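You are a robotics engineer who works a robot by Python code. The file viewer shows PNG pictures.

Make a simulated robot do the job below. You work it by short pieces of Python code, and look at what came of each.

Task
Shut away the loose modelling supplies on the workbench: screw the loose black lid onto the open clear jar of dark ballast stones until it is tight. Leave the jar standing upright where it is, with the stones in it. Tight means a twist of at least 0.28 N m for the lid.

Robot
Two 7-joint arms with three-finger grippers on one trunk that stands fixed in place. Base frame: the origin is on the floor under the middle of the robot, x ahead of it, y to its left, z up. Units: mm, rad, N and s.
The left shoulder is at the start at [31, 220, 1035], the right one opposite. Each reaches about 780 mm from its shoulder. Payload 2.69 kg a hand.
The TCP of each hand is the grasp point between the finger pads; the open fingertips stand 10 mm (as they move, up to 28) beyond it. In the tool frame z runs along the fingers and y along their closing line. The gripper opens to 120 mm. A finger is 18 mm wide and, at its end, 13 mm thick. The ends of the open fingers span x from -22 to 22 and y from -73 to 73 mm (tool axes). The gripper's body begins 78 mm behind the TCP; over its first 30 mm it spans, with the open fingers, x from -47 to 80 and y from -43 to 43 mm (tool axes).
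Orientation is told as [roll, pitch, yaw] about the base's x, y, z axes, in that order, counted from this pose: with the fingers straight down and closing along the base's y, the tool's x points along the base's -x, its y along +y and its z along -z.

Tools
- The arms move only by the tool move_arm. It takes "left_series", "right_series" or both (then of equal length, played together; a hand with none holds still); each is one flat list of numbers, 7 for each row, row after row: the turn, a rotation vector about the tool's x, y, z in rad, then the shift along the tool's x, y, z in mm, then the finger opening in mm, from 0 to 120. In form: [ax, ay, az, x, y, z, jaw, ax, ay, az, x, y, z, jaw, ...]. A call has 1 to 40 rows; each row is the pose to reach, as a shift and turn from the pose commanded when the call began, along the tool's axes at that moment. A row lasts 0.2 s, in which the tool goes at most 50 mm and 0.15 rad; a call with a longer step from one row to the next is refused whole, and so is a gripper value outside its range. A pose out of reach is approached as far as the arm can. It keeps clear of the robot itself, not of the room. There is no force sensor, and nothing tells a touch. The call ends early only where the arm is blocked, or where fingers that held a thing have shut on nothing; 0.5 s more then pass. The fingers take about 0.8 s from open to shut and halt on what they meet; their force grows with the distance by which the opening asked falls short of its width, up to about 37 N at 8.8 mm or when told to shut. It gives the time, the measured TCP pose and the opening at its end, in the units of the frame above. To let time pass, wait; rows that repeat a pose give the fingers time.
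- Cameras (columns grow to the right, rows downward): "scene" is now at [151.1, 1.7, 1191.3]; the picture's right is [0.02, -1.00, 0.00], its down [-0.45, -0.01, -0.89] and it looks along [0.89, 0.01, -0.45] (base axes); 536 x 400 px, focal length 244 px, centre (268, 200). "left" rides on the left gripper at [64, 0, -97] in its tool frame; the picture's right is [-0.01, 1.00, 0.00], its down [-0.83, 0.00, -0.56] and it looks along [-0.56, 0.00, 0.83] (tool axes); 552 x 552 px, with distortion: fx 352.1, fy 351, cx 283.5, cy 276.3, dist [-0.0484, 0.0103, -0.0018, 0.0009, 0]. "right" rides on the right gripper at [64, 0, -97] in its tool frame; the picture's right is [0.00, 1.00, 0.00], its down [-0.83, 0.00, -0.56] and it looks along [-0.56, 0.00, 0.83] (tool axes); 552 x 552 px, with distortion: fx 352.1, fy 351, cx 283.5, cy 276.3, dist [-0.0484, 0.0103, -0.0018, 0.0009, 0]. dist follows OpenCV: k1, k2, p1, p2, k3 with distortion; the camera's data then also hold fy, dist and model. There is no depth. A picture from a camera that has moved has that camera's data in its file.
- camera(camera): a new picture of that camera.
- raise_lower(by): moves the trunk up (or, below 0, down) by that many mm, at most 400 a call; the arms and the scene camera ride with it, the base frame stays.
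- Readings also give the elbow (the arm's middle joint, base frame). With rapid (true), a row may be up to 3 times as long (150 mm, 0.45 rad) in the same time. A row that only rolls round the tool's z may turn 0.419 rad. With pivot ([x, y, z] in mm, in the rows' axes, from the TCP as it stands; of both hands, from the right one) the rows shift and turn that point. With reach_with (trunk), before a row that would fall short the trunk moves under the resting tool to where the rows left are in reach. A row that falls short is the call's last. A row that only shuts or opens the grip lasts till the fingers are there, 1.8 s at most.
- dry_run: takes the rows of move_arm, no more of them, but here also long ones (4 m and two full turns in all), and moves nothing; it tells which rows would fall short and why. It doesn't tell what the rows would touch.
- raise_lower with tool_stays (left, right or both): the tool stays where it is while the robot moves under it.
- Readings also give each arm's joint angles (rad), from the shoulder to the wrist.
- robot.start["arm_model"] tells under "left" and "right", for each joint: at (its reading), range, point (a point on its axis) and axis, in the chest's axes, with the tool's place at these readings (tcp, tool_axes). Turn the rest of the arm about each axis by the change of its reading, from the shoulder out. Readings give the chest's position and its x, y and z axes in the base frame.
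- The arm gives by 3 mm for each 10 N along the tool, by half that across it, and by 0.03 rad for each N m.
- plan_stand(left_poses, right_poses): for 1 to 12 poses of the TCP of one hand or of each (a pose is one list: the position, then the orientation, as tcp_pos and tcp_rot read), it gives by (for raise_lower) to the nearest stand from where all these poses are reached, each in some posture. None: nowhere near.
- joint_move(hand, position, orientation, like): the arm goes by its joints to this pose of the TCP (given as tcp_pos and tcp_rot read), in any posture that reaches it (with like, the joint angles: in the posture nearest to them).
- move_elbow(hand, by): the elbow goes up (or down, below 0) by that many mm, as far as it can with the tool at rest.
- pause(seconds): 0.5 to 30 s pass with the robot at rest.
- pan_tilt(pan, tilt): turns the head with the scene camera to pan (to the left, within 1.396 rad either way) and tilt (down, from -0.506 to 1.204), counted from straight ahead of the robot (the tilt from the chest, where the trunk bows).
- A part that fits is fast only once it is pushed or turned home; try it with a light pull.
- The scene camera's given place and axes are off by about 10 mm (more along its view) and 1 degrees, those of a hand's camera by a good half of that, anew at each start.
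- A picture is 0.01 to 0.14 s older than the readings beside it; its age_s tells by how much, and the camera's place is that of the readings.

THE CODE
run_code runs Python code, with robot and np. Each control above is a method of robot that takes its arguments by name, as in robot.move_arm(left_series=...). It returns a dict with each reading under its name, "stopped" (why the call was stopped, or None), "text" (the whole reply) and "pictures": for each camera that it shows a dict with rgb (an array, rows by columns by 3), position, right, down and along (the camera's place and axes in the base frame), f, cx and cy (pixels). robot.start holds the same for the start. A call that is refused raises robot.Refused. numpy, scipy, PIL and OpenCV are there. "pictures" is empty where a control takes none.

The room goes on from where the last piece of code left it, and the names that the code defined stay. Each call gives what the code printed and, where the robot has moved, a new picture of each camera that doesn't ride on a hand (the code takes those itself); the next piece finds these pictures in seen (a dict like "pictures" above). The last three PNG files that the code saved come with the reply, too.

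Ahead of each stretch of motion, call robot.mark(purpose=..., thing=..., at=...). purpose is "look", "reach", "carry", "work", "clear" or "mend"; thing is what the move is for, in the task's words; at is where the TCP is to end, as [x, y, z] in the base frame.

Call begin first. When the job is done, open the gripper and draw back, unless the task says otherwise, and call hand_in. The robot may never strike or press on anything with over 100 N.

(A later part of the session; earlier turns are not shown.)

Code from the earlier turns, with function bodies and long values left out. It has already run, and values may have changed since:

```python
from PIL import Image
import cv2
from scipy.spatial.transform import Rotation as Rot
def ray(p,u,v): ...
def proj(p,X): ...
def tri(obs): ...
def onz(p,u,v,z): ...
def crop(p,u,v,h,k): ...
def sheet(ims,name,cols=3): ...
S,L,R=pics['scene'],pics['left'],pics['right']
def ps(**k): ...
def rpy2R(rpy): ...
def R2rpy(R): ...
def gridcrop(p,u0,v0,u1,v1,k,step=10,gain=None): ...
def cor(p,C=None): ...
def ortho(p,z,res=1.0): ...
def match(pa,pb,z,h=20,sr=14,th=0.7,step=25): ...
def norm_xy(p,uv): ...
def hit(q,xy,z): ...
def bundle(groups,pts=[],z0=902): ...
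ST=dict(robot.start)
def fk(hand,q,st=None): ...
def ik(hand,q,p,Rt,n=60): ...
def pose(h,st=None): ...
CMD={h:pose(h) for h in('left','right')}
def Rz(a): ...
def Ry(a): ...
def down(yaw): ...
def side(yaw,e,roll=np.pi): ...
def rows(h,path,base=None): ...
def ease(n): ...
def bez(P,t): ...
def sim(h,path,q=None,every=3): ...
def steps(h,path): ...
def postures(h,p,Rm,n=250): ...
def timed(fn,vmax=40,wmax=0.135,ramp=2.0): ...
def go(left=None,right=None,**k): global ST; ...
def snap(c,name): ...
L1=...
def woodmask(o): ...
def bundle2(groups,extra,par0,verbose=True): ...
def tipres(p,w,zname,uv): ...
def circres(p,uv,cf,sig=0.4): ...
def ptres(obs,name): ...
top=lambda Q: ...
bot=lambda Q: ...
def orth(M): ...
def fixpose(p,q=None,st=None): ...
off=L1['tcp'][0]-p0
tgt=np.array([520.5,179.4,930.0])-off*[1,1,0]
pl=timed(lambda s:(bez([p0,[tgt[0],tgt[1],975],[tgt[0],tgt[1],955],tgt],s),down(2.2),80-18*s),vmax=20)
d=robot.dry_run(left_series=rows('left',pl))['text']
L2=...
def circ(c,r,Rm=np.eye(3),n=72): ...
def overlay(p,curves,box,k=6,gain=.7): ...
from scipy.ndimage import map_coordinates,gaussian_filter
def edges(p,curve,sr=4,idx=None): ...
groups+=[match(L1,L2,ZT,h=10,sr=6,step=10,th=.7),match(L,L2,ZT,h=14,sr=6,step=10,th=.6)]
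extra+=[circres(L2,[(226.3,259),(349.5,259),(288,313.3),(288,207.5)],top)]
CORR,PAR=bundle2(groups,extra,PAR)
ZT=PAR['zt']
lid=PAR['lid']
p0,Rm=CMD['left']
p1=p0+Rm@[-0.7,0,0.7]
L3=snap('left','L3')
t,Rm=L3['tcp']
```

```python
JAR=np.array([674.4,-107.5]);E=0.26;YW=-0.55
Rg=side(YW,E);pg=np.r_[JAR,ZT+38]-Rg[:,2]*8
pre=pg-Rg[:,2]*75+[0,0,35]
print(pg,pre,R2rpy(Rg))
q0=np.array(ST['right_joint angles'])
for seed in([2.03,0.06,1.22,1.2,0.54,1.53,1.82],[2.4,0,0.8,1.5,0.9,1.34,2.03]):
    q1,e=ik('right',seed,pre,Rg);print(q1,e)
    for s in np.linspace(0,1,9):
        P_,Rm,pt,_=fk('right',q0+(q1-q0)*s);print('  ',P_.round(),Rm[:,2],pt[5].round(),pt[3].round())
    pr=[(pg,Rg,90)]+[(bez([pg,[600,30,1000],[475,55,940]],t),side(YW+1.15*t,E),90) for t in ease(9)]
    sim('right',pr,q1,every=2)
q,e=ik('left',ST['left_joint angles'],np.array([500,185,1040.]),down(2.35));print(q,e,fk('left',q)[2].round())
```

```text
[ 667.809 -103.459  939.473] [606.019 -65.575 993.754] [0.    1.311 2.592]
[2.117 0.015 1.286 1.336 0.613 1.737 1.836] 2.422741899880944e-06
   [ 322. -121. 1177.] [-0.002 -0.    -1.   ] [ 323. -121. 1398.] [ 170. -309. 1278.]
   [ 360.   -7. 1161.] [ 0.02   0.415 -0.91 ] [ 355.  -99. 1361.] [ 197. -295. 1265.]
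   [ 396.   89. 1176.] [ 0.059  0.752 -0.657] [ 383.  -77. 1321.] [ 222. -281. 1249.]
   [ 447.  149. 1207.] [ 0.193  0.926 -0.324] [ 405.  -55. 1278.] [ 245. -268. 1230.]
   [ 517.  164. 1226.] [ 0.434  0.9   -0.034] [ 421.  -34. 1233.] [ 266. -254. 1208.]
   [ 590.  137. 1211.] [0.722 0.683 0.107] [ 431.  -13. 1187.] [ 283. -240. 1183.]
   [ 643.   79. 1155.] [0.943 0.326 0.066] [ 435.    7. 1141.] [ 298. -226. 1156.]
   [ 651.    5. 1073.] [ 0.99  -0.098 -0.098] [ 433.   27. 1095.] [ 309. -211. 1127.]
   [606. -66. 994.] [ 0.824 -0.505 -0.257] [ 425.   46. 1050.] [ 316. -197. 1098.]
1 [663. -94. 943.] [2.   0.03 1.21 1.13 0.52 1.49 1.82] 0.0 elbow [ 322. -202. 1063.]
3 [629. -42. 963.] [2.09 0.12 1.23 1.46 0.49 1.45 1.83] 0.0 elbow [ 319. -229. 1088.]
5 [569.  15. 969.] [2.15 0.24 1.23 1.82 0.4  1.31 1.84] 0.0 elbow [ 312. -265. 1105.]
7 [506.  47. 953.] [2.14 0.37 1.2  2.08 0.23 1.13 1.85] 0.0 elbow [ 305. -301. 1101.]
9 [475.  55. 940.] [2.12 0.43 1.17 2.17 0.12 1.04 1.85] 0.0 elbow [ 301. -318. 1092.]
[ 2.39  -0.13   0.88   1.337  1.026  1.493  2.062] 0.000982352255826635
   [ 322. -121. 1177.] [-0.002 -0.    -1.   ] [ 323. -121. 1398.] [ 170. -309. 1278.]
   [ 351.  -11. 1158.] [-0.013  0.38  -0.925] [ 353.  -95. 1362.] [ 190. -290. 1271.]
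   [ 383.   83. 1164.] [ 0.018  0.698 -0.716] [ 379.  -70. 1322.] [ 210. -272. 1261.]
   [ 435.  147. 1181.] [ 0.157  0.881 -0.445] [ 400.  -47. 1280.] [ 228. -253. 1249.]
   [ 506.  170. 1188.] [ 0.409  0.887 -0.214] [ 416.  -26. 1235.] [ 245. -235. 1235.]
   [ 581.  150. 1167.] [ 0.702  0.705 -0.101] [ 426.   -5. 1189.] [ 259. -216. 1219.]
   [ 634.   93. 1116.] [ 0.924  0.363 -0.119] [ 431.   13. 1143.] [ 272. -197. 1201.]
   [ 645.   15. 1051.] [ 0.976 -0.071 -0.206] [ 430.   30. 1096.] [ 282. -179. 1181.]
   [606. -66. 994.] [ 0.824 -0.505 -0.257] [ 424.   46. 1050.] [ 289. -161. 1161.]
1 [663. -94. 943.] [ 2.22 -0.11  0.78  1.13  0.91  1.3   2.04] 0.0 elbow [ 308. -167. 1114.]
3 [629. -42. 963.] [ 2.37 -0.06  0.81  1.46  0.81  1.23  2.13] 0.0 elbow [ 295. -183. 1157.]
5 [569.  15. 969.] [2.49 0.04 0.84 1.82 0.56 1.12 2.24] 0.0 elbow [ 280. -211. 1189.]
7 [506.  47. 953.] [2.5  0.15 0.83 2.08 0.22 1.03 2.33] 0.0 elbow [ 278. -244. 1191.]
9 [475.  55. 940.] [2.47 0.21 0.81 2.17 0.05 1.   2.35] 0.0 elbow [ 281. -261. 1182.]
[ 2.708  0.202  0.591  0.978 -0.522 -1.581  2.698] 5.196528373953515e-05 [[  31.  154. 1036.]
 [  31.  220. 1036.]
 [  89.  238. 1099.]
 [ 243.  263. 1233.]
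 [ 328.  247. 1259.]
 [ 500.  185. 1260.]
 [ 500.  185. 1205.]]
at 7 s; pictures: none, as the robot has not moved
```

```python
p0=CMD['left'][0]
pl=timed(lambda s:(bez([p0,p0+[-3,0,70],[495,175,1035]],s),down(2.2+0.15*s),34),vmax=28)
d=robot.dry_run(left_series=rows('left',pl))['text'];print(d,len(pl))
if 'every row' in d:
    robot.mark(purpose='carry',thing='black lid',at=[495,175,1035])
    go(left=pl);L4=snap('left','L4');fixpose(L4)
q0=np.array(ST['right_joint angles']);q1,e=ik('right',[2.03,0.06,1.22,1.2,0.54,1.53,1.82],pre,Rg)
def segd(a,b,c,d_):
    A=a+np.linspace(0,1,15)[:,None]*(b-a);B=c+np.linspace(0,1,15)[:,None]*(d_-c);return np.linalg.norm(A[:,None]-B[None],axis=2).min()
PL,_,ptl,_=fk('left',ST['left_joint angles'])
def mk(bump):
    def fn(s):
        q=q0+(q1-q0)*s+np.array(bump)*4*s*(1-s);P_,Rm,pt,_=fk('right',q)
        return P_,orth(Rm),120-32*s,pt
    return fn
for bump in([-.25,.25,0,-.1,0,0,0],[-.15,.25,-.25,-.05,0,0,0],[-.1,.2,-.45,0,0,0,0]):
    fn=mk(bump);print(bump)
    for s in np.linspace(0,1,9):
        P_,Rm,w,pt=fn(s);print('  ',P_.round(),Rm[:,2],pt[5].round(),pt[3].round(),round(min(segd(P_+Rm[:,2]*20,pt[5],PL,ptl[5]),segd(P_+Rm[:,2]*20,pt[5],ptl[3],ptl[5]))))
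    pr=timed(lambda s:fn(s)[:3],wmax=.145);print(len(pr))
    ext=pr[1::2]+[pr[-1],(pg,Rg,88)]+[(bez([pg,[600,30,1000],[475,55,940]],t),side(YW+1.15*t,E),88) for t in ease(6)]
    print(robot.dry_run(right_series=rows('right',ext))['text'])
```

```text
every row is in reach 6
left err [ 0.5 -2.8 -0.4] [-0.004 -0.001 -0.007]
t: 8.8
left_tcp_pos: [495.5, 172.2, 1034.6]
left_tcp_rot: [0.002, 0.004, 2.343]
left_width: 46.3
left_joint angles: [2.726, 0.194, 0.599, 1.025, -0.511, -1.553, 2.724]
left_elbow: [238.3, 261.6, 1237.4]
right_tcp_pos: [321.9, -121.8, 1177.7]
right_tcp_rot: [0.0, -0.001, -0.002]
right_width: 120.1
right_joint angles: [2.962, 0.4, 1.258, 1.332, -0.635, -1.951, 0.958]
right_elbow: [169.6, -307.1, 1278.9]
left joints allow a turn about the tool's z of: [5.934, -0.873]
trunk travel left (down, up): [-399.0, 39.0]
chest position: [11.9, 0.2, 1039.4]
chest axes: [[0.9528, 0.0, -0.3034], [0.0, 1.0, 0.0001], [0.3034, -0.0001, 0.9528]]
head pan, tilt: [0.016, 0.468]
left tcp [ 495.5  172.2 1034.6] from cam [ 494.909  169.767 1034.992] fk [ 494.552  172.417 1034.105] rpy [0.002 0.004 2.343] [0.002 0.003 2.344] [0.003 0.003 2.342]
[-0.25, 0.25, 0, -0.1, 0, 0, 0]
   [ 322. -121. 1176.] [-0.001  0.    -1.   ] [ 322. -121. 1396.] [ 169. -309. 1275.] 335
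   [ 395.  -43. 1149.] [-0.021  0.52  -0.854] [ 399. -157. 1338.] [ 214. -325. 1236.] 229
   [ 478.    8. 1155.] [ 0.114  0.841 -0.529] [ 453. -178. 1272.] [ 245. -334. 1197.] 149
   [ 570.   18. 1163.] [ 0.382  0.901 -0.207] [ 486. -181. 1208.] [ 267. -333. 1163.] 160
   [ 652.   -5. 1150.] [ 0.679  0.734 -0.015] [ 503. -166. 1153.] [ 284. -324. 1136.] 236
   [ 705.  -39. 1113.] [0.902 0.431 0.016] [ 506. -134. 1110.] [ 298. -307. 1115.] 282
   [ 715.  -67. 1063.] [ 0.993  0.087 -0.074] [ 496.  -86. 1079.] [ 309. -280. 1101.] 258
   [ 680.  -76. 1016.] [ 0.952 -0.234 -0.197] [ 470.  -24. 1060.] [ 316. -243. 1095.] 198
   [606. -66. 994.] [ 0.824 -0.505 -0.257] [ 425.   46. 1050.] [ 316. -197. 1096.] 145
29
right hand would fall short: row 12, 19 (row 12: the arm is stretched; short by 32.0 mm and 5.009 rad; another posture of the arm reaches the last pose; with reach_with the robot looks for a place from which the rows are in reach)
[-0.15, 0.25, -0.25, -0.05, 0, 0, 0]
   [ 322. -121. 1176.] [-0.001  0.    -1.   ] [ 322. -121. 1396.] [ 169. -309. 1275.] 335
   [ 403.  -63. 1132.] [-0.001  0.454 -0.891] [ 403. -163. 1329.] [ 207. -326. 1242.] 244
   [ 492.  -23. 1114.] [ 0.161  0.747 -0.645] [ 456. -188. 1256.] [ 235. -335. 1209.] 181
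   [ 582.  -15. 1104.] [ 0.434  0.815 -0.384] [ 487. -194. 1189.] [ 257. -336. 1179.] 197
   [ 659.  -33. 1092.] [ 0.715  0.674 -0.185] [ 502. -182. 1133.] [ 275. -327. 1154.] 263
   [ 706.  -63. 1072.] [ 0.917  0.391 -0.084] [ 505. -149. 1090.] [ 291. -309. 1133.] 300
   [ 715.  -86. 1045.] [ 0.995  0.054 -0.08 ] [ 495.  -98. 1062.] [ 304. -282. 1117.] 271
   [ 680.  -89. 1015.] [ 0.953 -0.26  -0.154] [ 470.  -31. 1049.] [ 314. -244. 1104.] 205
   [606. -66. 994.] [ 0.824 -0.505 -0.257] [ 425.   46. 1050.] [ 316. -197. 1096.] 145
28
right hand would fall short: row 12, 19 (row 12: the arm is stretched; short by 22.0 mm and 4.695 rad; another posture of the arm reaches the last pose; with reach_with the robot looks for a place from which the rows are in reach)
[-0.1, 0.2, -0.45, 0, 0, 0, 0]
   [ 322. -121. 1176.] [-0.001  0.    -1.   ] [ 322. -121. 1396.] [ 169. -309. 1275.] 335
   [ 407.  -74. 1111.] [-0.01   0.384 -0.923] [ 409. -159. 1315.] [ 205. -322. 1246.] 255
   [ 495.  -42. 1067.] [ 0.154  0.645 -0.748] [ 461. -184. 1232.] [ 233. -327. 1216.] 202
   [ 582.  -33. 1040.] [ 0.426  0.722 -0.545] [ 488. -192. 1160.] [ 255. -326. 1189.] 214
   [ 655.  -46. 1024.] [ 0.705  0.615 -0.353] [ 500. -181. 1102.] [ 274. -316. 1164.] 270
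   [ 700.  -68. 1018.] [ 0.908  0.37  -0.197] [ 500. -149. 1061.] [ 291. -299. 1143.] 300
   [ 709.  -86. 1013.] [ 0.992  0.055 -0.112] [ 490.  -98. 1038.] [ 304. -273. 1124.] 269
   [ 677.  -87. 1004.] [ 0.957 -0.259 -0.131] [ 466.  -30. 1033.] [ 313. -239. 1109.] 204
   [606. -66. 994.] [ 0.824 -0.505 -0.257] [ 425.   46. 1050.] [ 316. -197. 1096.] 145
28
right hand would fall short: row 12, 19 (row 12: the arm is stretched; short by 17.0 mm and 4.538 rad; another posture of the arm reaches the last pose; with reach_with the robot looks for a place from which the rows are in reach)
at 9 s; pictures: scene, L4.png
```

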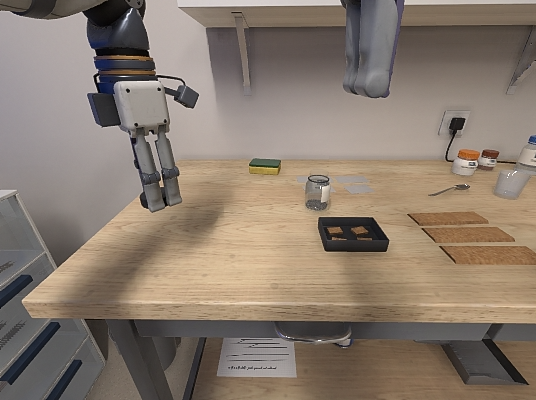

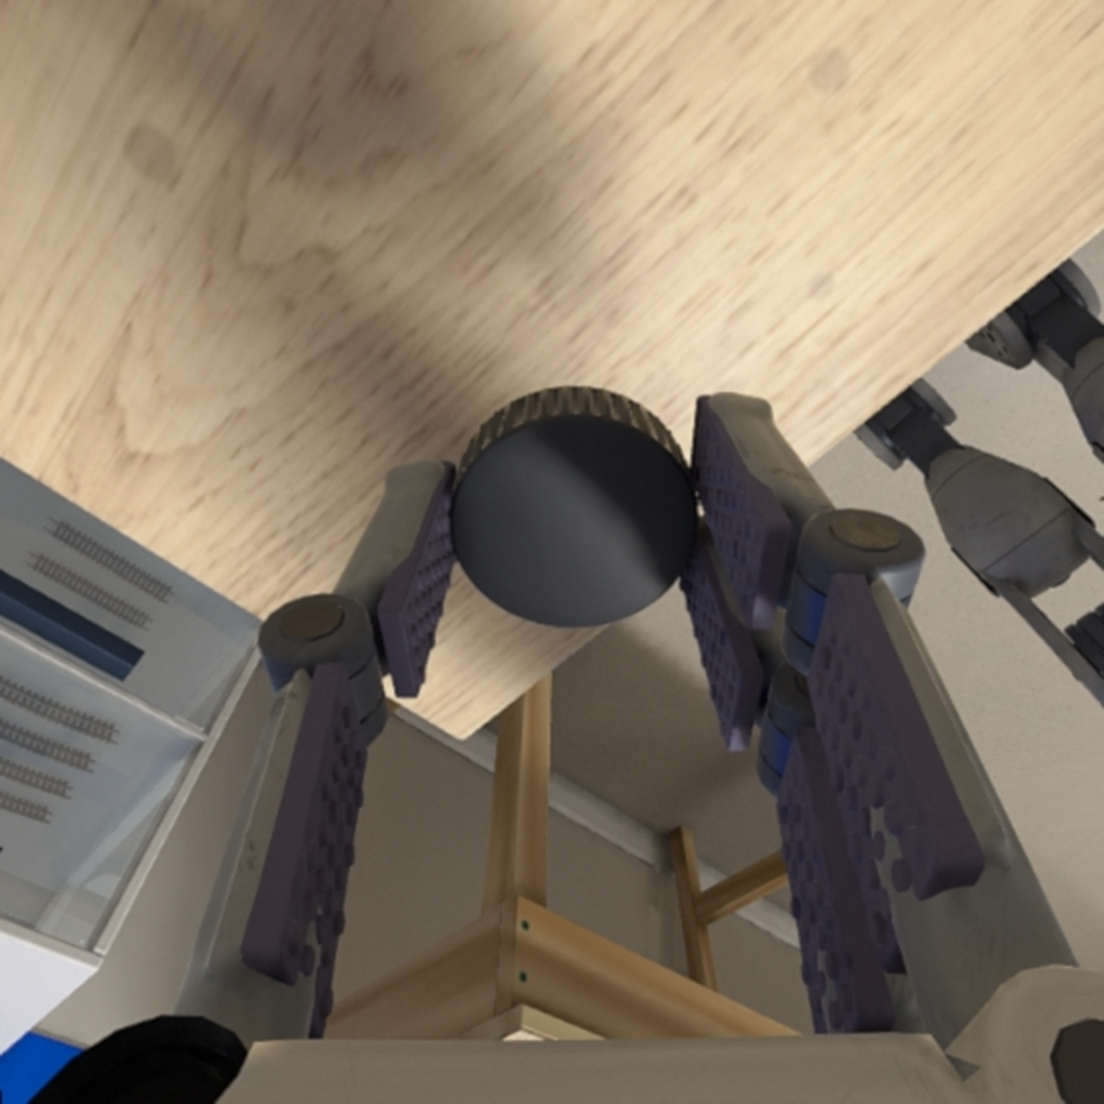

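```python
def rows(h,path,base=None):
    p0,Rb=base or CMD[h];out=[];prev=np.zeros(3)
    for p,Rm,w in path:
        v=Rot.from_matrix(Rb.T@Rm).as_rotvec();a=np.linalg.norm(v)
        if a>1e-9: v=min([v+v/a*2*np.pi*k for k in(-1,0,1)],key=lambda x:np.linalg.norm(x-prev))
        prev=v;out+=list(v)+list(Rb.T@(np.array(p)-p0))+[w]
    return [float(v) for v in out]
for bump in([-.25,.25,0,-.1,0,0,0],[-.15,.25,-.25,-.05,0,0,0],[-.1,.25,-.2,.1,0,0,0],[-.1,.3,-.15,.2,0,0,0],[-.1,.2,-.45,0,0,0,0]):
    fn=mk(bump);print(bump)
    for s in np.linspace(0,1,9):
        P_,Rm,w,pt=fn(s);print('  ',P_.round(),Rm[:,2],pt[5].round(),pt[3].round(),round(min(segd(P_+Rm[:,2]*20,pt[5],PL,ptl[5]),segd(P_+Rm[:,2]*20,pt[5],ptl[3],ptl[5]))))
    pr=timed(lambda s:fn(s)[:3],wmax=.145);print(len(pr))
    ext=pr+[(pg,Rg,88)]+[(bez([pg,[600,30,1000],[475,55,940]],t),side(YW+1.25*t,E),88) for t in ease(6)]
    print(robot.dry_run(right_series=rows('right',ext))['text'])
```

```text
[-0.25, 0.25, 0, -0.1, 0, 0, 0]
   [ 322. -121. 1176.] [-0.001  0.    -1.   ] [ 322. -121. 1396.] [ 169. -309. 1275.] 335
   [ 395.  -43. 1149.] [-0.021  0.52  -0.854] [ 399. -157. 1338.] [ 214. -325. 1236.] 229
   [ 478.    8. 1155.] [ 0.114  0.841 -0.529] [ 453. -178. 1272.] [ 245. -334. 1197.] 149
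   [ 570.   18. 1163.] [ 0.382  0.901 -0.207] [ 486. -181. 1208.] [ 267. -333. 1163.] 160
   [ 652.   -5. 1150.] [ 0.679  0.734 -0.015] [ 503. -166. 1153.] [ 284. -324. 1136.] 236
   [ 705.  -39. 1113.] [0.902 0.431 0.016] [ 506. -134. 1110.] [ 298. -307. 1115.] 282
   [ 715.  -67. 1063.] [ 0.993  0.087 -0.074] [ 496.  -86. 1079.] [ 309. -280. 1101.] 258
   [ 680.  -76. 1016.] [ 0.952 -0.234 -0.197] [ 470.  -24. 1060.] [ 316. -243. 1095.] 198
   [606. -66. 994.] [ 0.824 -0.505 -0.257] [ 425.   46. 1050.] [ 316. -197. 1096.] 145
29
every row is in reach
[-0.15, 0.25, -0.25, -0.05, 0, 0, 0]
   [ 322. -121. 1176.] [-0.001  0.    -1.   ] [ 322. -121. 1396.] [ 169. -309. 1275.] 335
   [ 403.  -63. 1132.] [-0.001  0.454 -0.891] [ 403. -163. 1329.] [ 207. -326. 1242.] 244
   [ 492.  -23. 1114.] [ 0.161  0.747 -0.645] [ 456. -188. 1256.] [ 235. -335. 1209.] 181
   [ 582.  -15. 1104.] [ 0.434  0.815 -0.384] [ 487. -194. 1189.] [ 257. -336. 1179.] 197
   [ 659.  -33. 1092.] [ 0.715  0.674 -0.185] [ 502. -182. 1133.] [ 275. -327. 1154.] 263
   [ 706.  -63. 1072.] [ 0.917  0.391 -0.084] [ 505. -149. 1090.] [ 291. -309. 1133.] 300
   [ 715.  -86. 1045.] [ 0.995  0.054 -0.08 ] [ 495.  -98. 1062.] [ 304. -282. 1117.] 271
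   [ 680.  -89. 1015.] [ 0.953 -0.26  -0.154] [ 470.  -31. 1049.] [ 314. -244. 1104.] 205
   [606. -66. 994.] [ 0.824 -0.505 -0.257] [ 425.   46. 1050.] [ 316. -197. 1096.] 145
28
every row is in reach
[-0.1, 0.25, -0.2, 0.1, 0, 0, 0]
   [ 322. -121. 1176.] [-0.001  0.    -1.   ] [ 322. -121. 1396.] [ 169. -309. 1275.] 335
   [ 383.  -54. 1130.] [-0.021  0.427 -0.904] [ 387. -149. 1329.] [ 202. -326. 1246.] 246
   [ 449.    1. 1115.] [ 0.085  0.741 -0.666] [ 431. -162. 1261.] [ 227. -335. 1217.] 163
   [ 527.   28. 1113.] [ 0.318  0.862 -0.394] [ 457. -162. 1200.] [ 249. -335. 1191.] 134
   [ 604.   22. 1107.] [ 0.606  0.774 -0.182] [ 471. -148. 1147.] [ 268. -326. 1167.] 182
   [ 663.   -6. 1089.] [ 0.853  0.517 -0.077] [ 475. -120. 1106.] [ 286. -309. 1147.] 240
   [ 687.  -41. 1059.] [ 0.983  0.166 -0.078] [ 470.  -77. 1076.] [ 301. -281. 1128.] 242
   [ 668.  -64. 1023.] [ 0.969 -0.196 -0.154] [ 454.  -21. 1057.] [ 312. -244. 1111.] 198
   [606. -66. 994.] [ 0.824 -0.505 -0.257] [ 425.   46. 1050.] [ 316. -197. 1096.] 145
28
every row is in reach
[-0.1, 0.3, -0.15, 0.2, 0, 0, 0]
   [ 322. -121. 1176.] [-0.001  0.    -1.   ] [ 322. -121. 1396.] [ 169. -309. 1275.] 335
   [ 371.  -54. 1128.] [-0.039  0.427 -0.903] [ 380. -148. 1327.] [ 200. -332. 1244.] 251
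   [ 426.    4. 1114.] [ 0.037  0.752 -0.658] [ 417. -162. 1259.] [ 224. -345. 1215.] 168
   [ 496.   35. 1116.] [ 0.254  0.891 -0.376] [ 440. -161. 1199.] [ 244. -347. 1188.] 120
   [ 573.   33. 1112.] [ 0.549  0.819 -0.165] [ 452. -147. 1148.] [ 263. -339. 1166.] 153
   [ 638.    6. 1093.] [ 0.819  0.569 -0.073] [ 458. -120. 1109.] [ 281. -321. 1146.] 219
   [ 671.  -31. 1060.] [ 0.973  0.213 -0.089] [ 457.  -78. 1079.] [ 298. -292. 1128.] 237
   [ 661.  -60. 1023.] [ 0.971 -0.168 -0.168] [ 447.  -23. 1060.] [ 311. -250. 1112.] 200
   [606. -66. 994.] [ 0.824 -0.505 -0.257] [ 425.   46. 1050.] [ 316. -197. 1096.] 145
29
every row is in reach
[-0.1, 0.2, -0.45, 0, 0, 0, 0]
   [ 322. -121. 1176.] [-0.001  0.    -1.   ] [ 322. -121. 1396.] [ 169. -309. 1275.] 335
   [ 407.  -74. 1111.] [-0.01   0.384 -0.923] [ 409. -159. 1315.] [ 205. -322. 1246.] 255
   [ 495.  -42. 1067.] [ 0.154  0.645 -0.748] [ 461. -184. 1232.] [ 233. -327. 1216.] 202
   [ 582.  -33. 1040.] [ 0.426  0.722 -0.545] [ 488. -192. 1160.] [ 255. -326. 1189.] 214
   [ 655.  -46. 1024.] [ 0.705  0.615 -0.353] [ 500. -181. 1102.] [ 274. -316. 1164.] 270
   [ 700.  -68. 1018.] [ 0.908  0.37  -0.197] [ 500. -149. 1061.] [ 291. -299. 1143.] 300
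   [ 709.  -86. 1013.] [ 0.992  0.055 -0.112] [ 490.  -98. 1038.] [ 304. -273. 1124.] 269
   [ 677.  -87. 1004.] [ 0.957 -0.259 -0.131] [ 466.  -30. 1033.] [ 313. -239. 1109.] 204
   [606. -66. 994.] [ 0.824 -0.505 -0.257] [ 425.   46. 1050.] [ 316. -197. 1096.] 145
28
every row is in reach
at 9 s; pictures: scene
```

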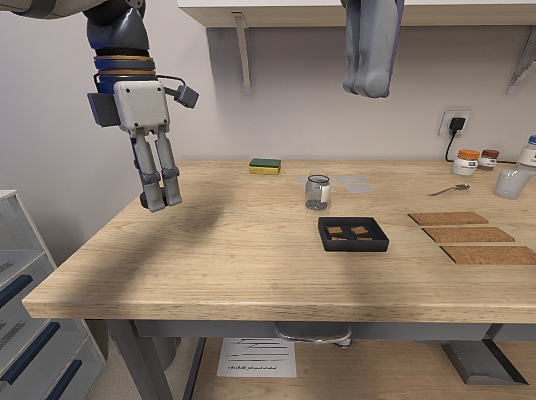

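```python
from scipy.spatial import cKDTree
from scipy.optimize import minimize
def boxp(x,y,z,st=12):
    g=np.stack(np.meshgrid(*[np.linspace(a,b,max(2,int(abs(b-a)/st)+2)) for a,b in(x,y,z)],indexing='ij'),-1)
    m=np.ones(g.shape[:3],bool);m[1:-1,1:-1,1:-1]=False;return g[m]
def handpts(w,st=14):
    h=w/2;tip=28-(60-np.sqrt(3600-(h-17.2)**2))
    Pn=[boxp((-22,22),(h,h+18),(tip-45,tip),st),boxp((-9,9),(-h-18,-h),(tip-45,tip),st),boxp((-22,22),(20,max(43,h+12)),(-78,tip-45),st),boxp((-9,9),(-max(43,h+12),-20),(-78,tip-45),st),
        boxp((-28,28),(-43,43),(-140,-72),st),boxp((-50,-28),(-25,25),(-135,-82),st),boxp((52,84),(-17,17),(-122,-88),st)]
    Pn+=[circ([0,0,z],42,n=14) for z in range(-250,-139,20)]
    return np.vstack(Pn)
def cyl(a,b,r):
    d=(b-a)/np.linalg.norm(b-a);u=np.cross(d,[.3,.1,1]);u/=np.linalg.norm(u);M=np.c_[u,np.cross(d,u),d]
    return np.vstack([circ(a+(b-a)*s,r,M,12) for s in np.linspace(0,1,14)])
tl,Rl=pose('left');LT=cKDTree(np.vstack([tl+handpts(46)@Rl.T,cyl(ptl[3],ptl[5],45)]))
JT=cKDTree(np.vstack([circ(np.r_[JAR,z],28 if z<965 else 22,n=24) for z in np.linspace(900,987,12)]))
TT=cKDTree(boxp((510,587),(-206,-96),(900,925),4))
pre=pg-Rg[:,2]*50+[0,0,62]
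q1,e=ik('right',[2.1,0.06,1.22,1.2,0.54,1.53,1.82],pre,Rg);print(pre,q1)
HP=handpts(104,22)
def ev(b):
    fn=mk(np.r_[b,0,0,0]);F=[fn(s) for s in np.linspace(0,1,17)]
    ln=sum(np.linalg.norm(a[0]-c[0]) for a,c in zip(F,F[1:]))
    dl=min(LT.query(f[0]+HP@f[1].T)[0].min() for f in F[:14]);dj=min(JT.query(f[0]+HP@f[1].T)[0].min() for f in F)
    return ln,dl,dj,F
def cost(b):
    ln,dl,dj,F=ev(b);return ln+5*max(0,55-dl)+10*max(0,30-dj)+100*np.sum(b*b)
o=minimize(cost,[-.1,.25,-.2,.1],method='Nelder-Mead',options=dict(maxfev=150));ln,dl,dj,F=ev(o.x);print(o.x,ln,dl,dj)
print(np.array([f[0] for f in F]).round()[::2])
for nm,p_ in(('pre',pre),('grasp',pg)):
    H=p_+handpts(88,5)@Rg.T;print(nm,'left',LT.query(H)[0].min(),'tray',TT.query(H)[0].min(),'table',H[:,2].min()-ZT)
fn=mk(np.r_[o.x,0,0,0]);pr=timed(lambda s:fn(s)[:3],wmax=.145);print(len(pr),steps('right',pr))
ext=pr+[(pg,Rg,88)]+[(bez([pg,[600,30,1000],[475,55,940]],t),side(YW+1.25*t,E),88) for t in ease(6)]
print(robot.dry_run(right_series=rows('right',ext))['text'])
```

```text
[ 626.615  -78.203 1014.327] [2.16  0.025 1.281 1.255 0.64  1.657 1.77 ]
[-0.063  0.434 -0.306  0.332] 518.0116747927605 95.0315408011668 30.420064059171303
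[[ 322. -121. 1176.]
 [ 372.  -83. 1114.]
 [ 427.  -45. 1084.]
 [ 499.  -28. 1072.]
 [ 578.  -40. 1063.]
 [ 644.  -70. 1052.]
 [ 681.  -99. 1041.]
 [ 677. -105. 1031.]
 [ 627.  -78. 1014.]]
pre left 57.462411306412505 tray 65.69145723568586 table 87.67177835817608
grasp left 69.83046513209838 tray 5.9519971429729335 table 12.81775076356837
28 (np.float64(26.841512439032226), 0.14321374469052164)
every row is in reach
at 9 s; pictures: scene
```

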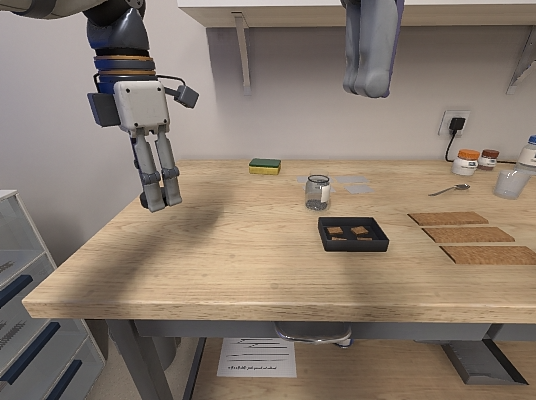

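```python
YW=-0.6;Rg=side(YW,E);pg=np.r_[JAR,ZT+38]-Rg[:,2]*8
pre=pg-Rg[:,2]*15+[0,0,90]
q1,e=ik('right',[2.1,0.06,1.22,1.2,0.54,1.53,1.82],pre,Rg);print(pre,q1)
def cost(b):
    ln,dl,dj,F=ev(b);return ln+5*max(0,70-dl)+10*max(0,36-dj)+100*np.sum(b*b)
o=minimize(cost,o.x,method='Nelder-Mead',options=dict(maxfev=120));ln,dl,dj,F=ev(o.x);print(o.x,ln,dl,dj)
print(np.array([f[0] for f in F]).round()[::2])
fn=mk(np.r_[o.x,0,0,0]);pr=timed(lambda s:fn(s)[:3],wmax=.14);print(len(pr),steps('right',pr))
ext=pr+[(pg,Rg,88)]+[(bez([pg,[600,30,1000],[475,55,940]],t),side(YW+1.3*t,E),88) for t in ease(6)]
d=robot.dry_run(right_series=rows('right',ext))['text'];print(d)
if 'every row' in d and dj>28 and dl>50:
    robot.mark(purpose='reach',thing='jar of ballast stones',at=[float(v) for v in pre.round()])
    go(right=pr);R1=snap('right','R1');fixpose(R1)
```

```text
[ 656.055  -94.95  1033.329] [ 2.16  -0.024  1.28   1.034  0.656  1.569  1.674]
[-0.028  0.377 -0.371  0.334] 541.6322951539089 92.08253072087929 37.69373948320483
[[ 322. -121. 1176.]
 [ 377.  -83. 1115.]
 [ 438.  -47. 1083.]
 [ 516.  -31. 1070.]
 [ 600.  -43. 1067.]
 [ 670.  -74. 1068.]
 [ 708. -104. 1070.]
 [ 706. -115. 1063.]
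 [ 656.  -95. 1033.]]
29 (np.float64(27.811170373492043), 0.13831136894351953)
every row is in reach
right err [-1.817  1.982 -1.63 ] [-0.002 -0.002  0.006]
t: 15.0
left_tcp_pos: [496.2, 173.4, 1034.9]
left_tcp_rot: [0.0, 0.004, 2.343]
left_width: 46.3
left_joint angles: [2.724, 0.194, 0.597, 1.026, -0.513, -1.552, 2.724]
left_elbow: [238.3, 261.6, 1237.4]
right_tcp_pos: [654.1, -93.0, 1031.8]
right_tcp_rot: [0.001, 1.314, 2.549]
right_width: 88.4
right_joint angles: [2.456, -0.236, 0.63, 1.049, 1.285, 1.248, 1.911]
right_elbow: [277.8, -134.3, 1167.5]
right joints allow a turn about the tool's z of: [1.92, -4.887]
trunk travel left (down, up): [-399.0, 39.0]
chest position: [11.5, 0.3, 1039.8]
chest axes: [[0.9534, 0.0, -0.3018], [0.0, 1.0, 0.0], [0.3018, 0.0, 0.9534]]
head pan, tilt: [0.016, 0.468]
right tcp [ 654.1  -93.  1031.8] from cam [ 653.45   -93.228 1032.9  ] fk [ 653.891  -92.821 1031.077] rpy [0.001 1.314 2.549] [0.005 1.315 2.551] [0.001 1.314 2.547]
at 15 s; pictures: scene, R1.png
```

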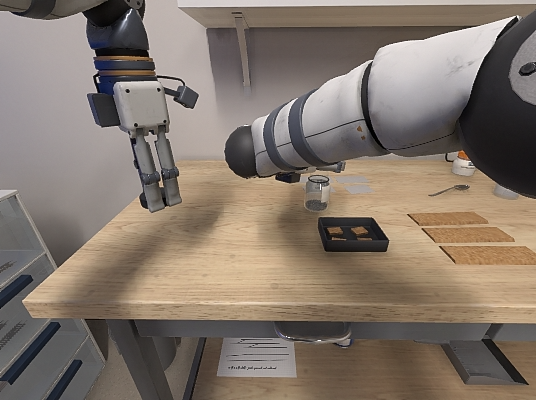

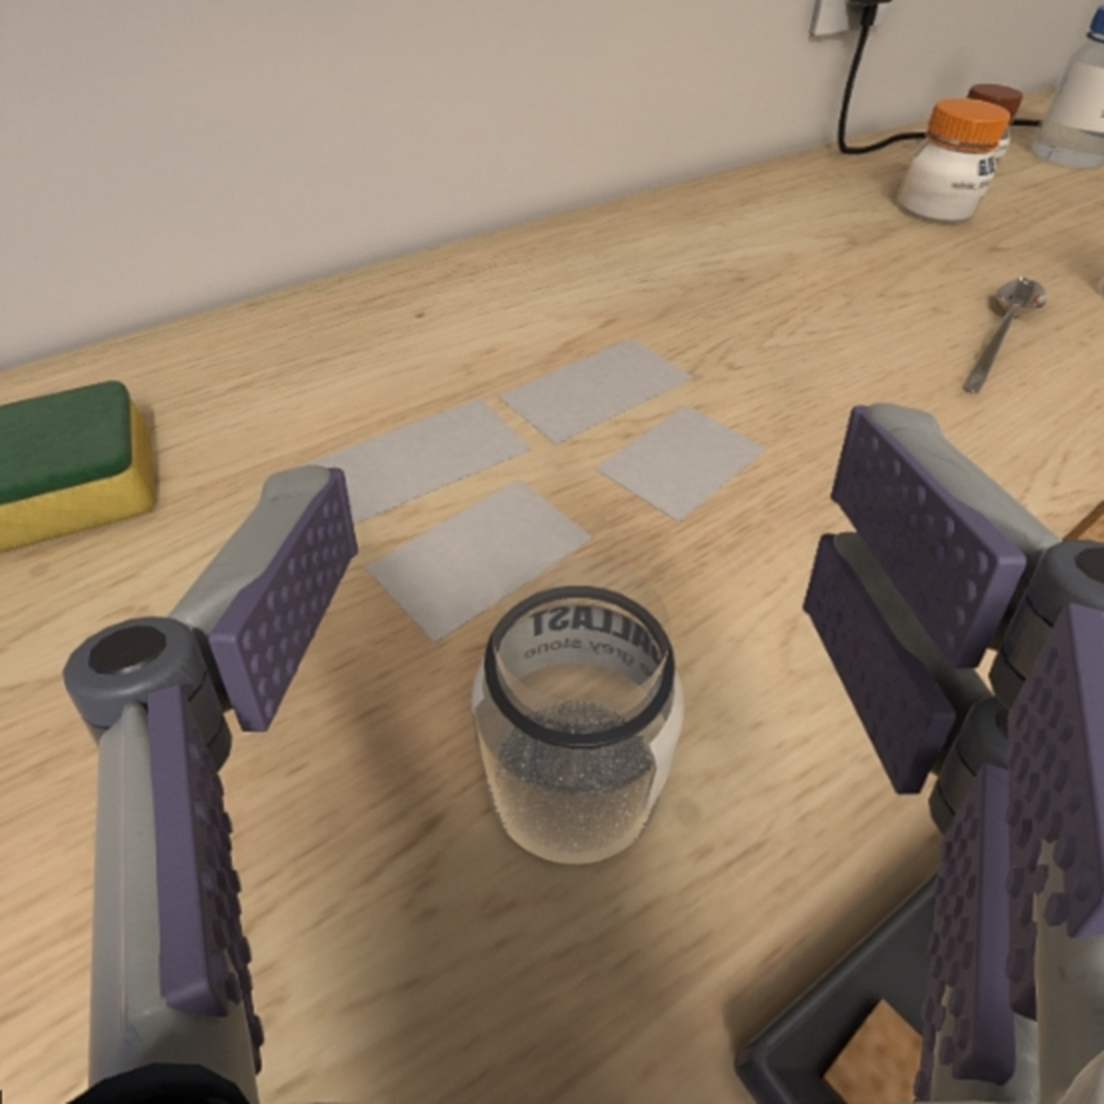

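```python
groups+=[match(R,R1,ZT,h=16,sr=10,step=14,th=.6),match(L,R1,ZT,h=16,sr=10,step=14,th=.6)]
print([len(g) for g in groups])
gridcrop(R1,225,260,355,445,6,gain=1).save('a.png')
a=R1['rgb'][255:380,225:355].astype(float);a=np.clip((a-a[:20].mean((0,1)))*5+128,0,255).astype(np.uint8)
q=dict(R1);q['rgb']=R1['rgb'].copy();q['rgb'][255:380,225:355]=a
gridcrop(q,225,255,355,380,8).save('b.png')
```

```text
[220, 296, 296, 45, 0, 40, 147, 101, 554, 156]
at 15 s; pictures: a.png, b.png
```

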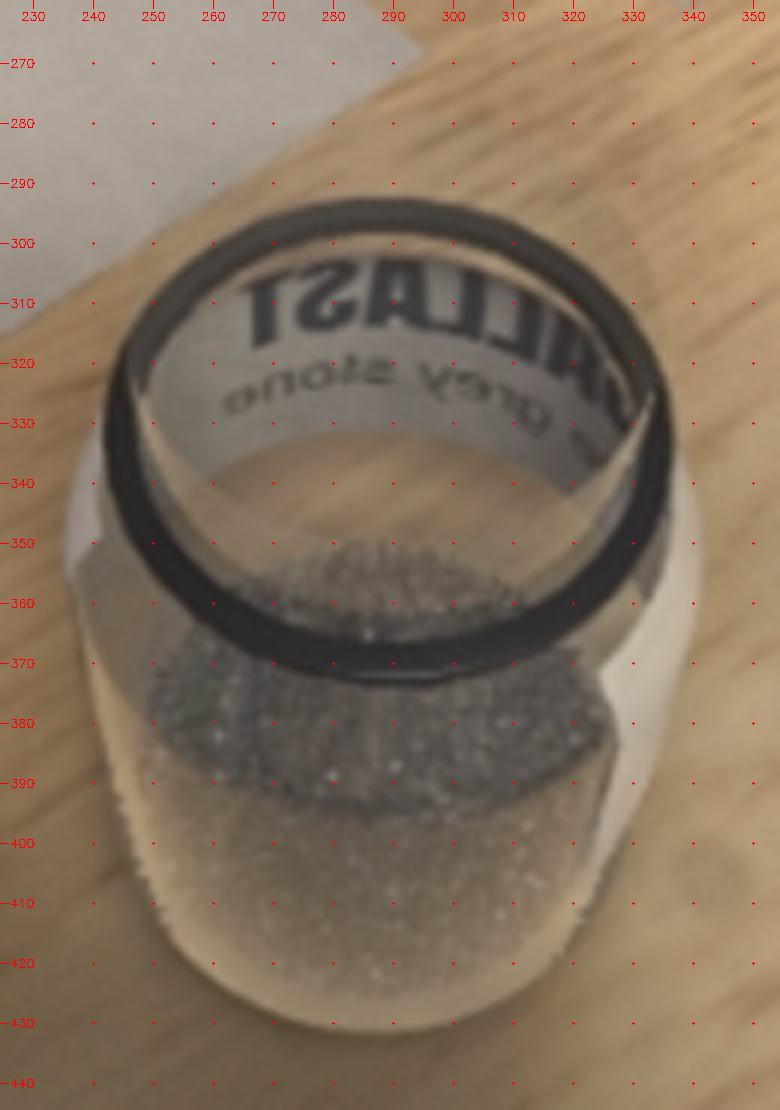

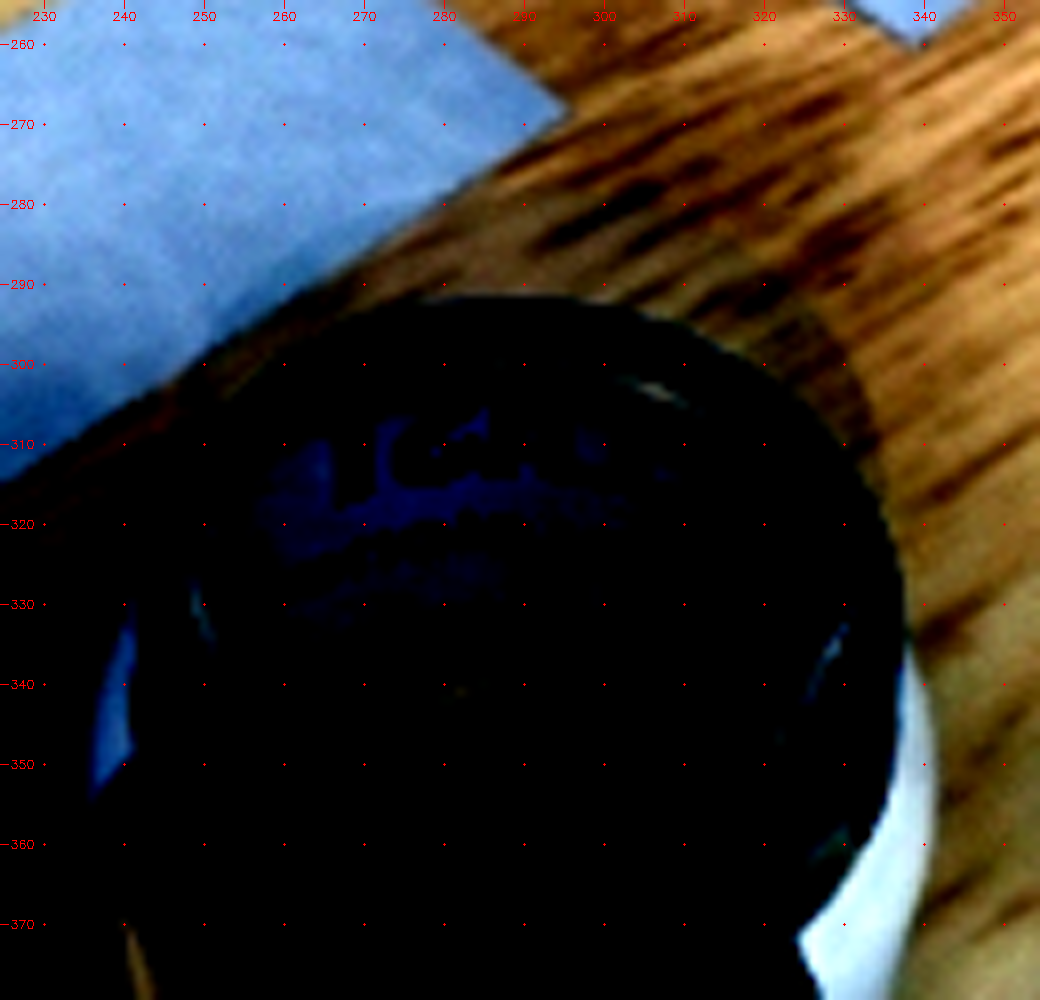

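```python
ringc=lambda Q:(*Q['ring'],Q['rr'])
extra+=[circres(R1,[(241.6,331),(337,332),(289,293.5),(289,372.8)],ringc),
        tipres(R1,88.4,'z88',[(171,234),(178.5,275.5),(426,203),(416,247.5),(410.5,267),(401.5,305)])]
PAR['rr']=23.;PAR['z88']=21.
CORR,PAR=bundle2(groups,extra,PAR);ZT=PAR['zt']
c=PAR['ring'];JAR=c[:2].copy()
overlay(R1,[circ(c,PAR['rr']),circ(np.r_[JAR,c[2]+13],21),circ(np.r_[JAR,ZT+2],27),circ(np.r_[JAR,ZT+55],27.7)],(225,260,355,445),6,1).save('a.png')
print('tray corner',onz(cor(R1),367,528,PAR['tray'][2]),PAR['tray'])
```

```text
scene [ 4.367  7.372 18.245 -0.004  0.     0.005] +- [0.55  0.414 0.41  0.001 0.001 0.   ]
left [-1.273 -5.343 -2.915  0.005  0.001  0.008] +- [0.137 0.225 0.226 0.    0.    0.   ]
right [-4.938 -5.452  3.007  0.001  0.006 -0.004] +- [0.123 0.195 0.237 0.    0.    0.   ]
zt 897.95 +- 0.27
pad [ 9.15 13.07] +- [0.09 0.11]
z120 10.56 +- 0.33
z80 24.26 +- 0.48
dy 0.33 +- 0.14
lid [520.7  179.39 911.97  23.44] +- [0.17 0.19 0.43 0.12]
ring [ 675.2  -107.1   969.81] +- [0.62 0.39 0.76]
tray [586.53 -95.98 923.67] +- [1.28 0.56 1.17]
rr 23.71 +- 0.25
z88 21.68 +- 0.43
rms 0.3164249990462255 [0.83, 0.27, 0.77, 0.77, 0.96, 0.95, 0.73, 0.33, 1.48, 0.26, 0.21, 0.86, 0.58, 0.73]
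tray corner [589.1 -92.7 923.7] [586.527 -95.975 923.673]
at 15 s; pictures: a.png
```

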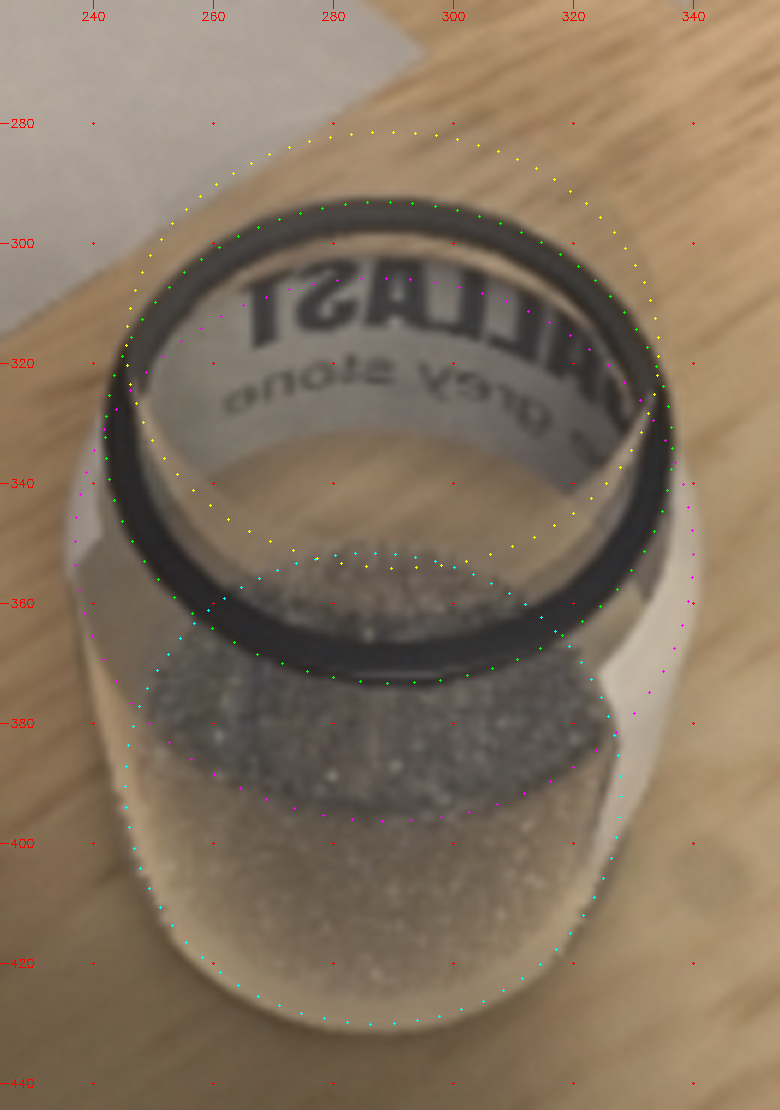

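```python
TT=cKDTree(boxp((510,589),(-206,-93),(898,924),2))
for yw in(-.6,-.68,-.75):
  for e_ in(.26,.30):
    for hg in(34,37):
        Rm=side(yw,e_);p_=np.r_[JAR,ZT+hg]-Rm[:,2]*8
        H=p_+handpts(76,4)@Rm.T;dd=TT.query(H)[0]
        print(yw,e_,hg,'tray',dd.min().round(1),handpts(76,4)[dd.argmin()],'table',(H[:,2].min()-ZT).round(1),'left',LT.query(H)[0].min().round(),robot.dry_run(right_series=rows('right',[(p_,Rm,76)]))['text'])
# shape of the hand as the scene camera sees it
S2=seen['scene'];S2['cam']='scene';tl,Rl=pose('left')
overlay(S2,[tl+handpts(46,400)@Rl.T],(70,20,220,225),5,1).save('a.png')
```

```text
-0.6 0.26 34 tray 1.5 [-28.  43. -72.] table 8.6 left 62.0 every row is in reach
-0.6 0.26 37 tray 4.5 [-28.  43. -72.] table 11.6 left 61.0 every row is in reach
-0.6 0.3 34 tray 4.9 [-28.  43. -72.] table 8.2 left 62.0 every row is in reach
-0.6 0.3 37 tray 7.8 [-28.  43. -72.] table 11.2 left 61.0 every row is in reach
-0.68 0.26 34 tray 4.0 [-22.     50.    -58.907] table 8.6 left 54.0 every row is in reach
-0.68 0.26 37 tray 6.7 [-22.     50.    -55.088] table 11.6 left 53.0 every row is in reach
-0.68 0.3 34 tray 6.3 [-22.     50.    -55.088] table 8.2 left 53.0 every row is in reach
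-0.68 0.3 37 tray 9.1 [-22.     50.    -55.088] table 11.2 left 53.0 every row is in reach
-0.75 0.26 34 tray 4.0 [-22.     50.    -58.907] table 8.6 left 53.0 every row is in reach
-0.75 0.26 37 tray 6.8 [-22.     50.    -55.088] table 11.6 left 52.0 every row is in reach
-0.75 0.3 34 tray 6.5 [-22.     50.    -55.088] table 8.2 left 53.0 every row is in reach
-0.75 0.3 37 tray 9.2 [-22.     50.    -55.088] table 11.2 left 52.0 every row is in reach
at 15 s; pictures: scene, a.png
```

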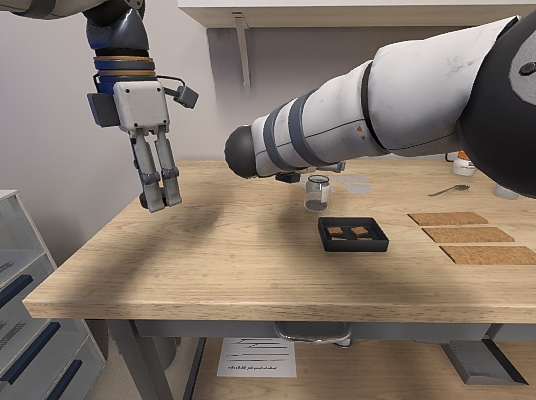

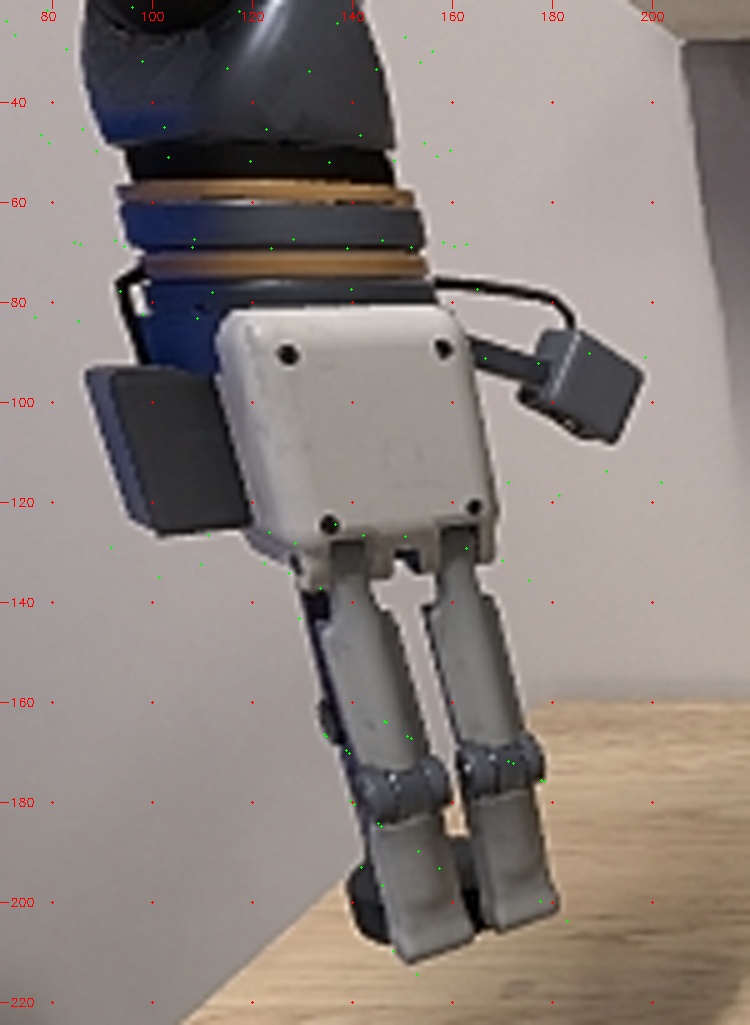

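```python
YW0,E0=YW,E
YW,E,HG=-0.68,0.30,35.5
Rg=side(YW,E);pg=np.r_[JAR,ZT+HG]-Rg[:,2]*8
p0=CMD['right'][0];tg=pg+[0.9,-1,0.8]
pr=timed(lambda s:(bez([p0,tg+[-3,2,55],tg],s),side(YW0+(YW-YW0)*min(1,1.4*s),E0+(E-E0)*min(1,1.4*s)),88-14*min(1,2*s)),vmax=18)
d=robot.dry_run(right_series=rows('right',pr))['text'];print(d,len(pr))
if 'every row' in d:
    robot.mark(purpose='reach',thing='jar of ballast stones',at=[float(v) for v in pg.round()])
    go(right=pr);R2=snap('right','R2');fixpose(R2)
    overlay(R2,[circ(c,PAR['rr']),circ(np.r_[JAR,c[2]+15],21.3),circ(np.r_[JAR,ZT+2],27.5),circ(np.r_[JAR,ZT+55],28.3)],(140,80,440,420),3,1).save('a.png')
    t,Rm=R2['tcp'];print(Rm.T@(np.r_[JAR,ZT+HG]-t))
```

```text
every row is in reach 8
right err [0.046 1.391 0.484] [0.001 0.    0.001]
t: 17.1
left_tcp_pos: [496.2, 173.4, 1035.0]
left_tcp_rot: [0.0, 0.004, 2.343]
left_width: 46.3
left_joint angles: [2.724, 0.194, 0.597, 1.026, -0.513, -1.552, 2.724]
left_elbow: [238.3, 261.6, 1237.4]
right_tcp_pos: [670.2, -101.9, 937.1]
right_tcp_rot: [-0.002, 1.27, 2.461]
right_width: 73.7
right_joint angles: [2.171, -0.3, 0.567, 0.798, 1.26, 1.264, 1.939]
right_elbow: [299.3, -120.1, 1091.7]
right joints allow a turn about the tool's z of: [1.047, -4.538]
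trunk travel left (down, up): [-399.0, 39.0]
chest position: [11.5, 0.3, 1039.8]
chest axes: [[0.9534, 0.0, -0.3018], [0.0, 1.0, 0.0], [0.3018, 0.0, 0.9534]]
head pan, tilt: [0.016, 0.468]
right tcp [ 670.2 -101.9  937.1] from cam [ 669.89  -101.615  936.587] fk [ 669.191 -101.843  935.051] rpy [-0.002  1.27   2.461] [-0.002  1.272  2.461] [0.003 1.27  2.465]
[-0.573  0.763  8.05 ]
at 17 s; pictures: scene, R2.png, a.png
```

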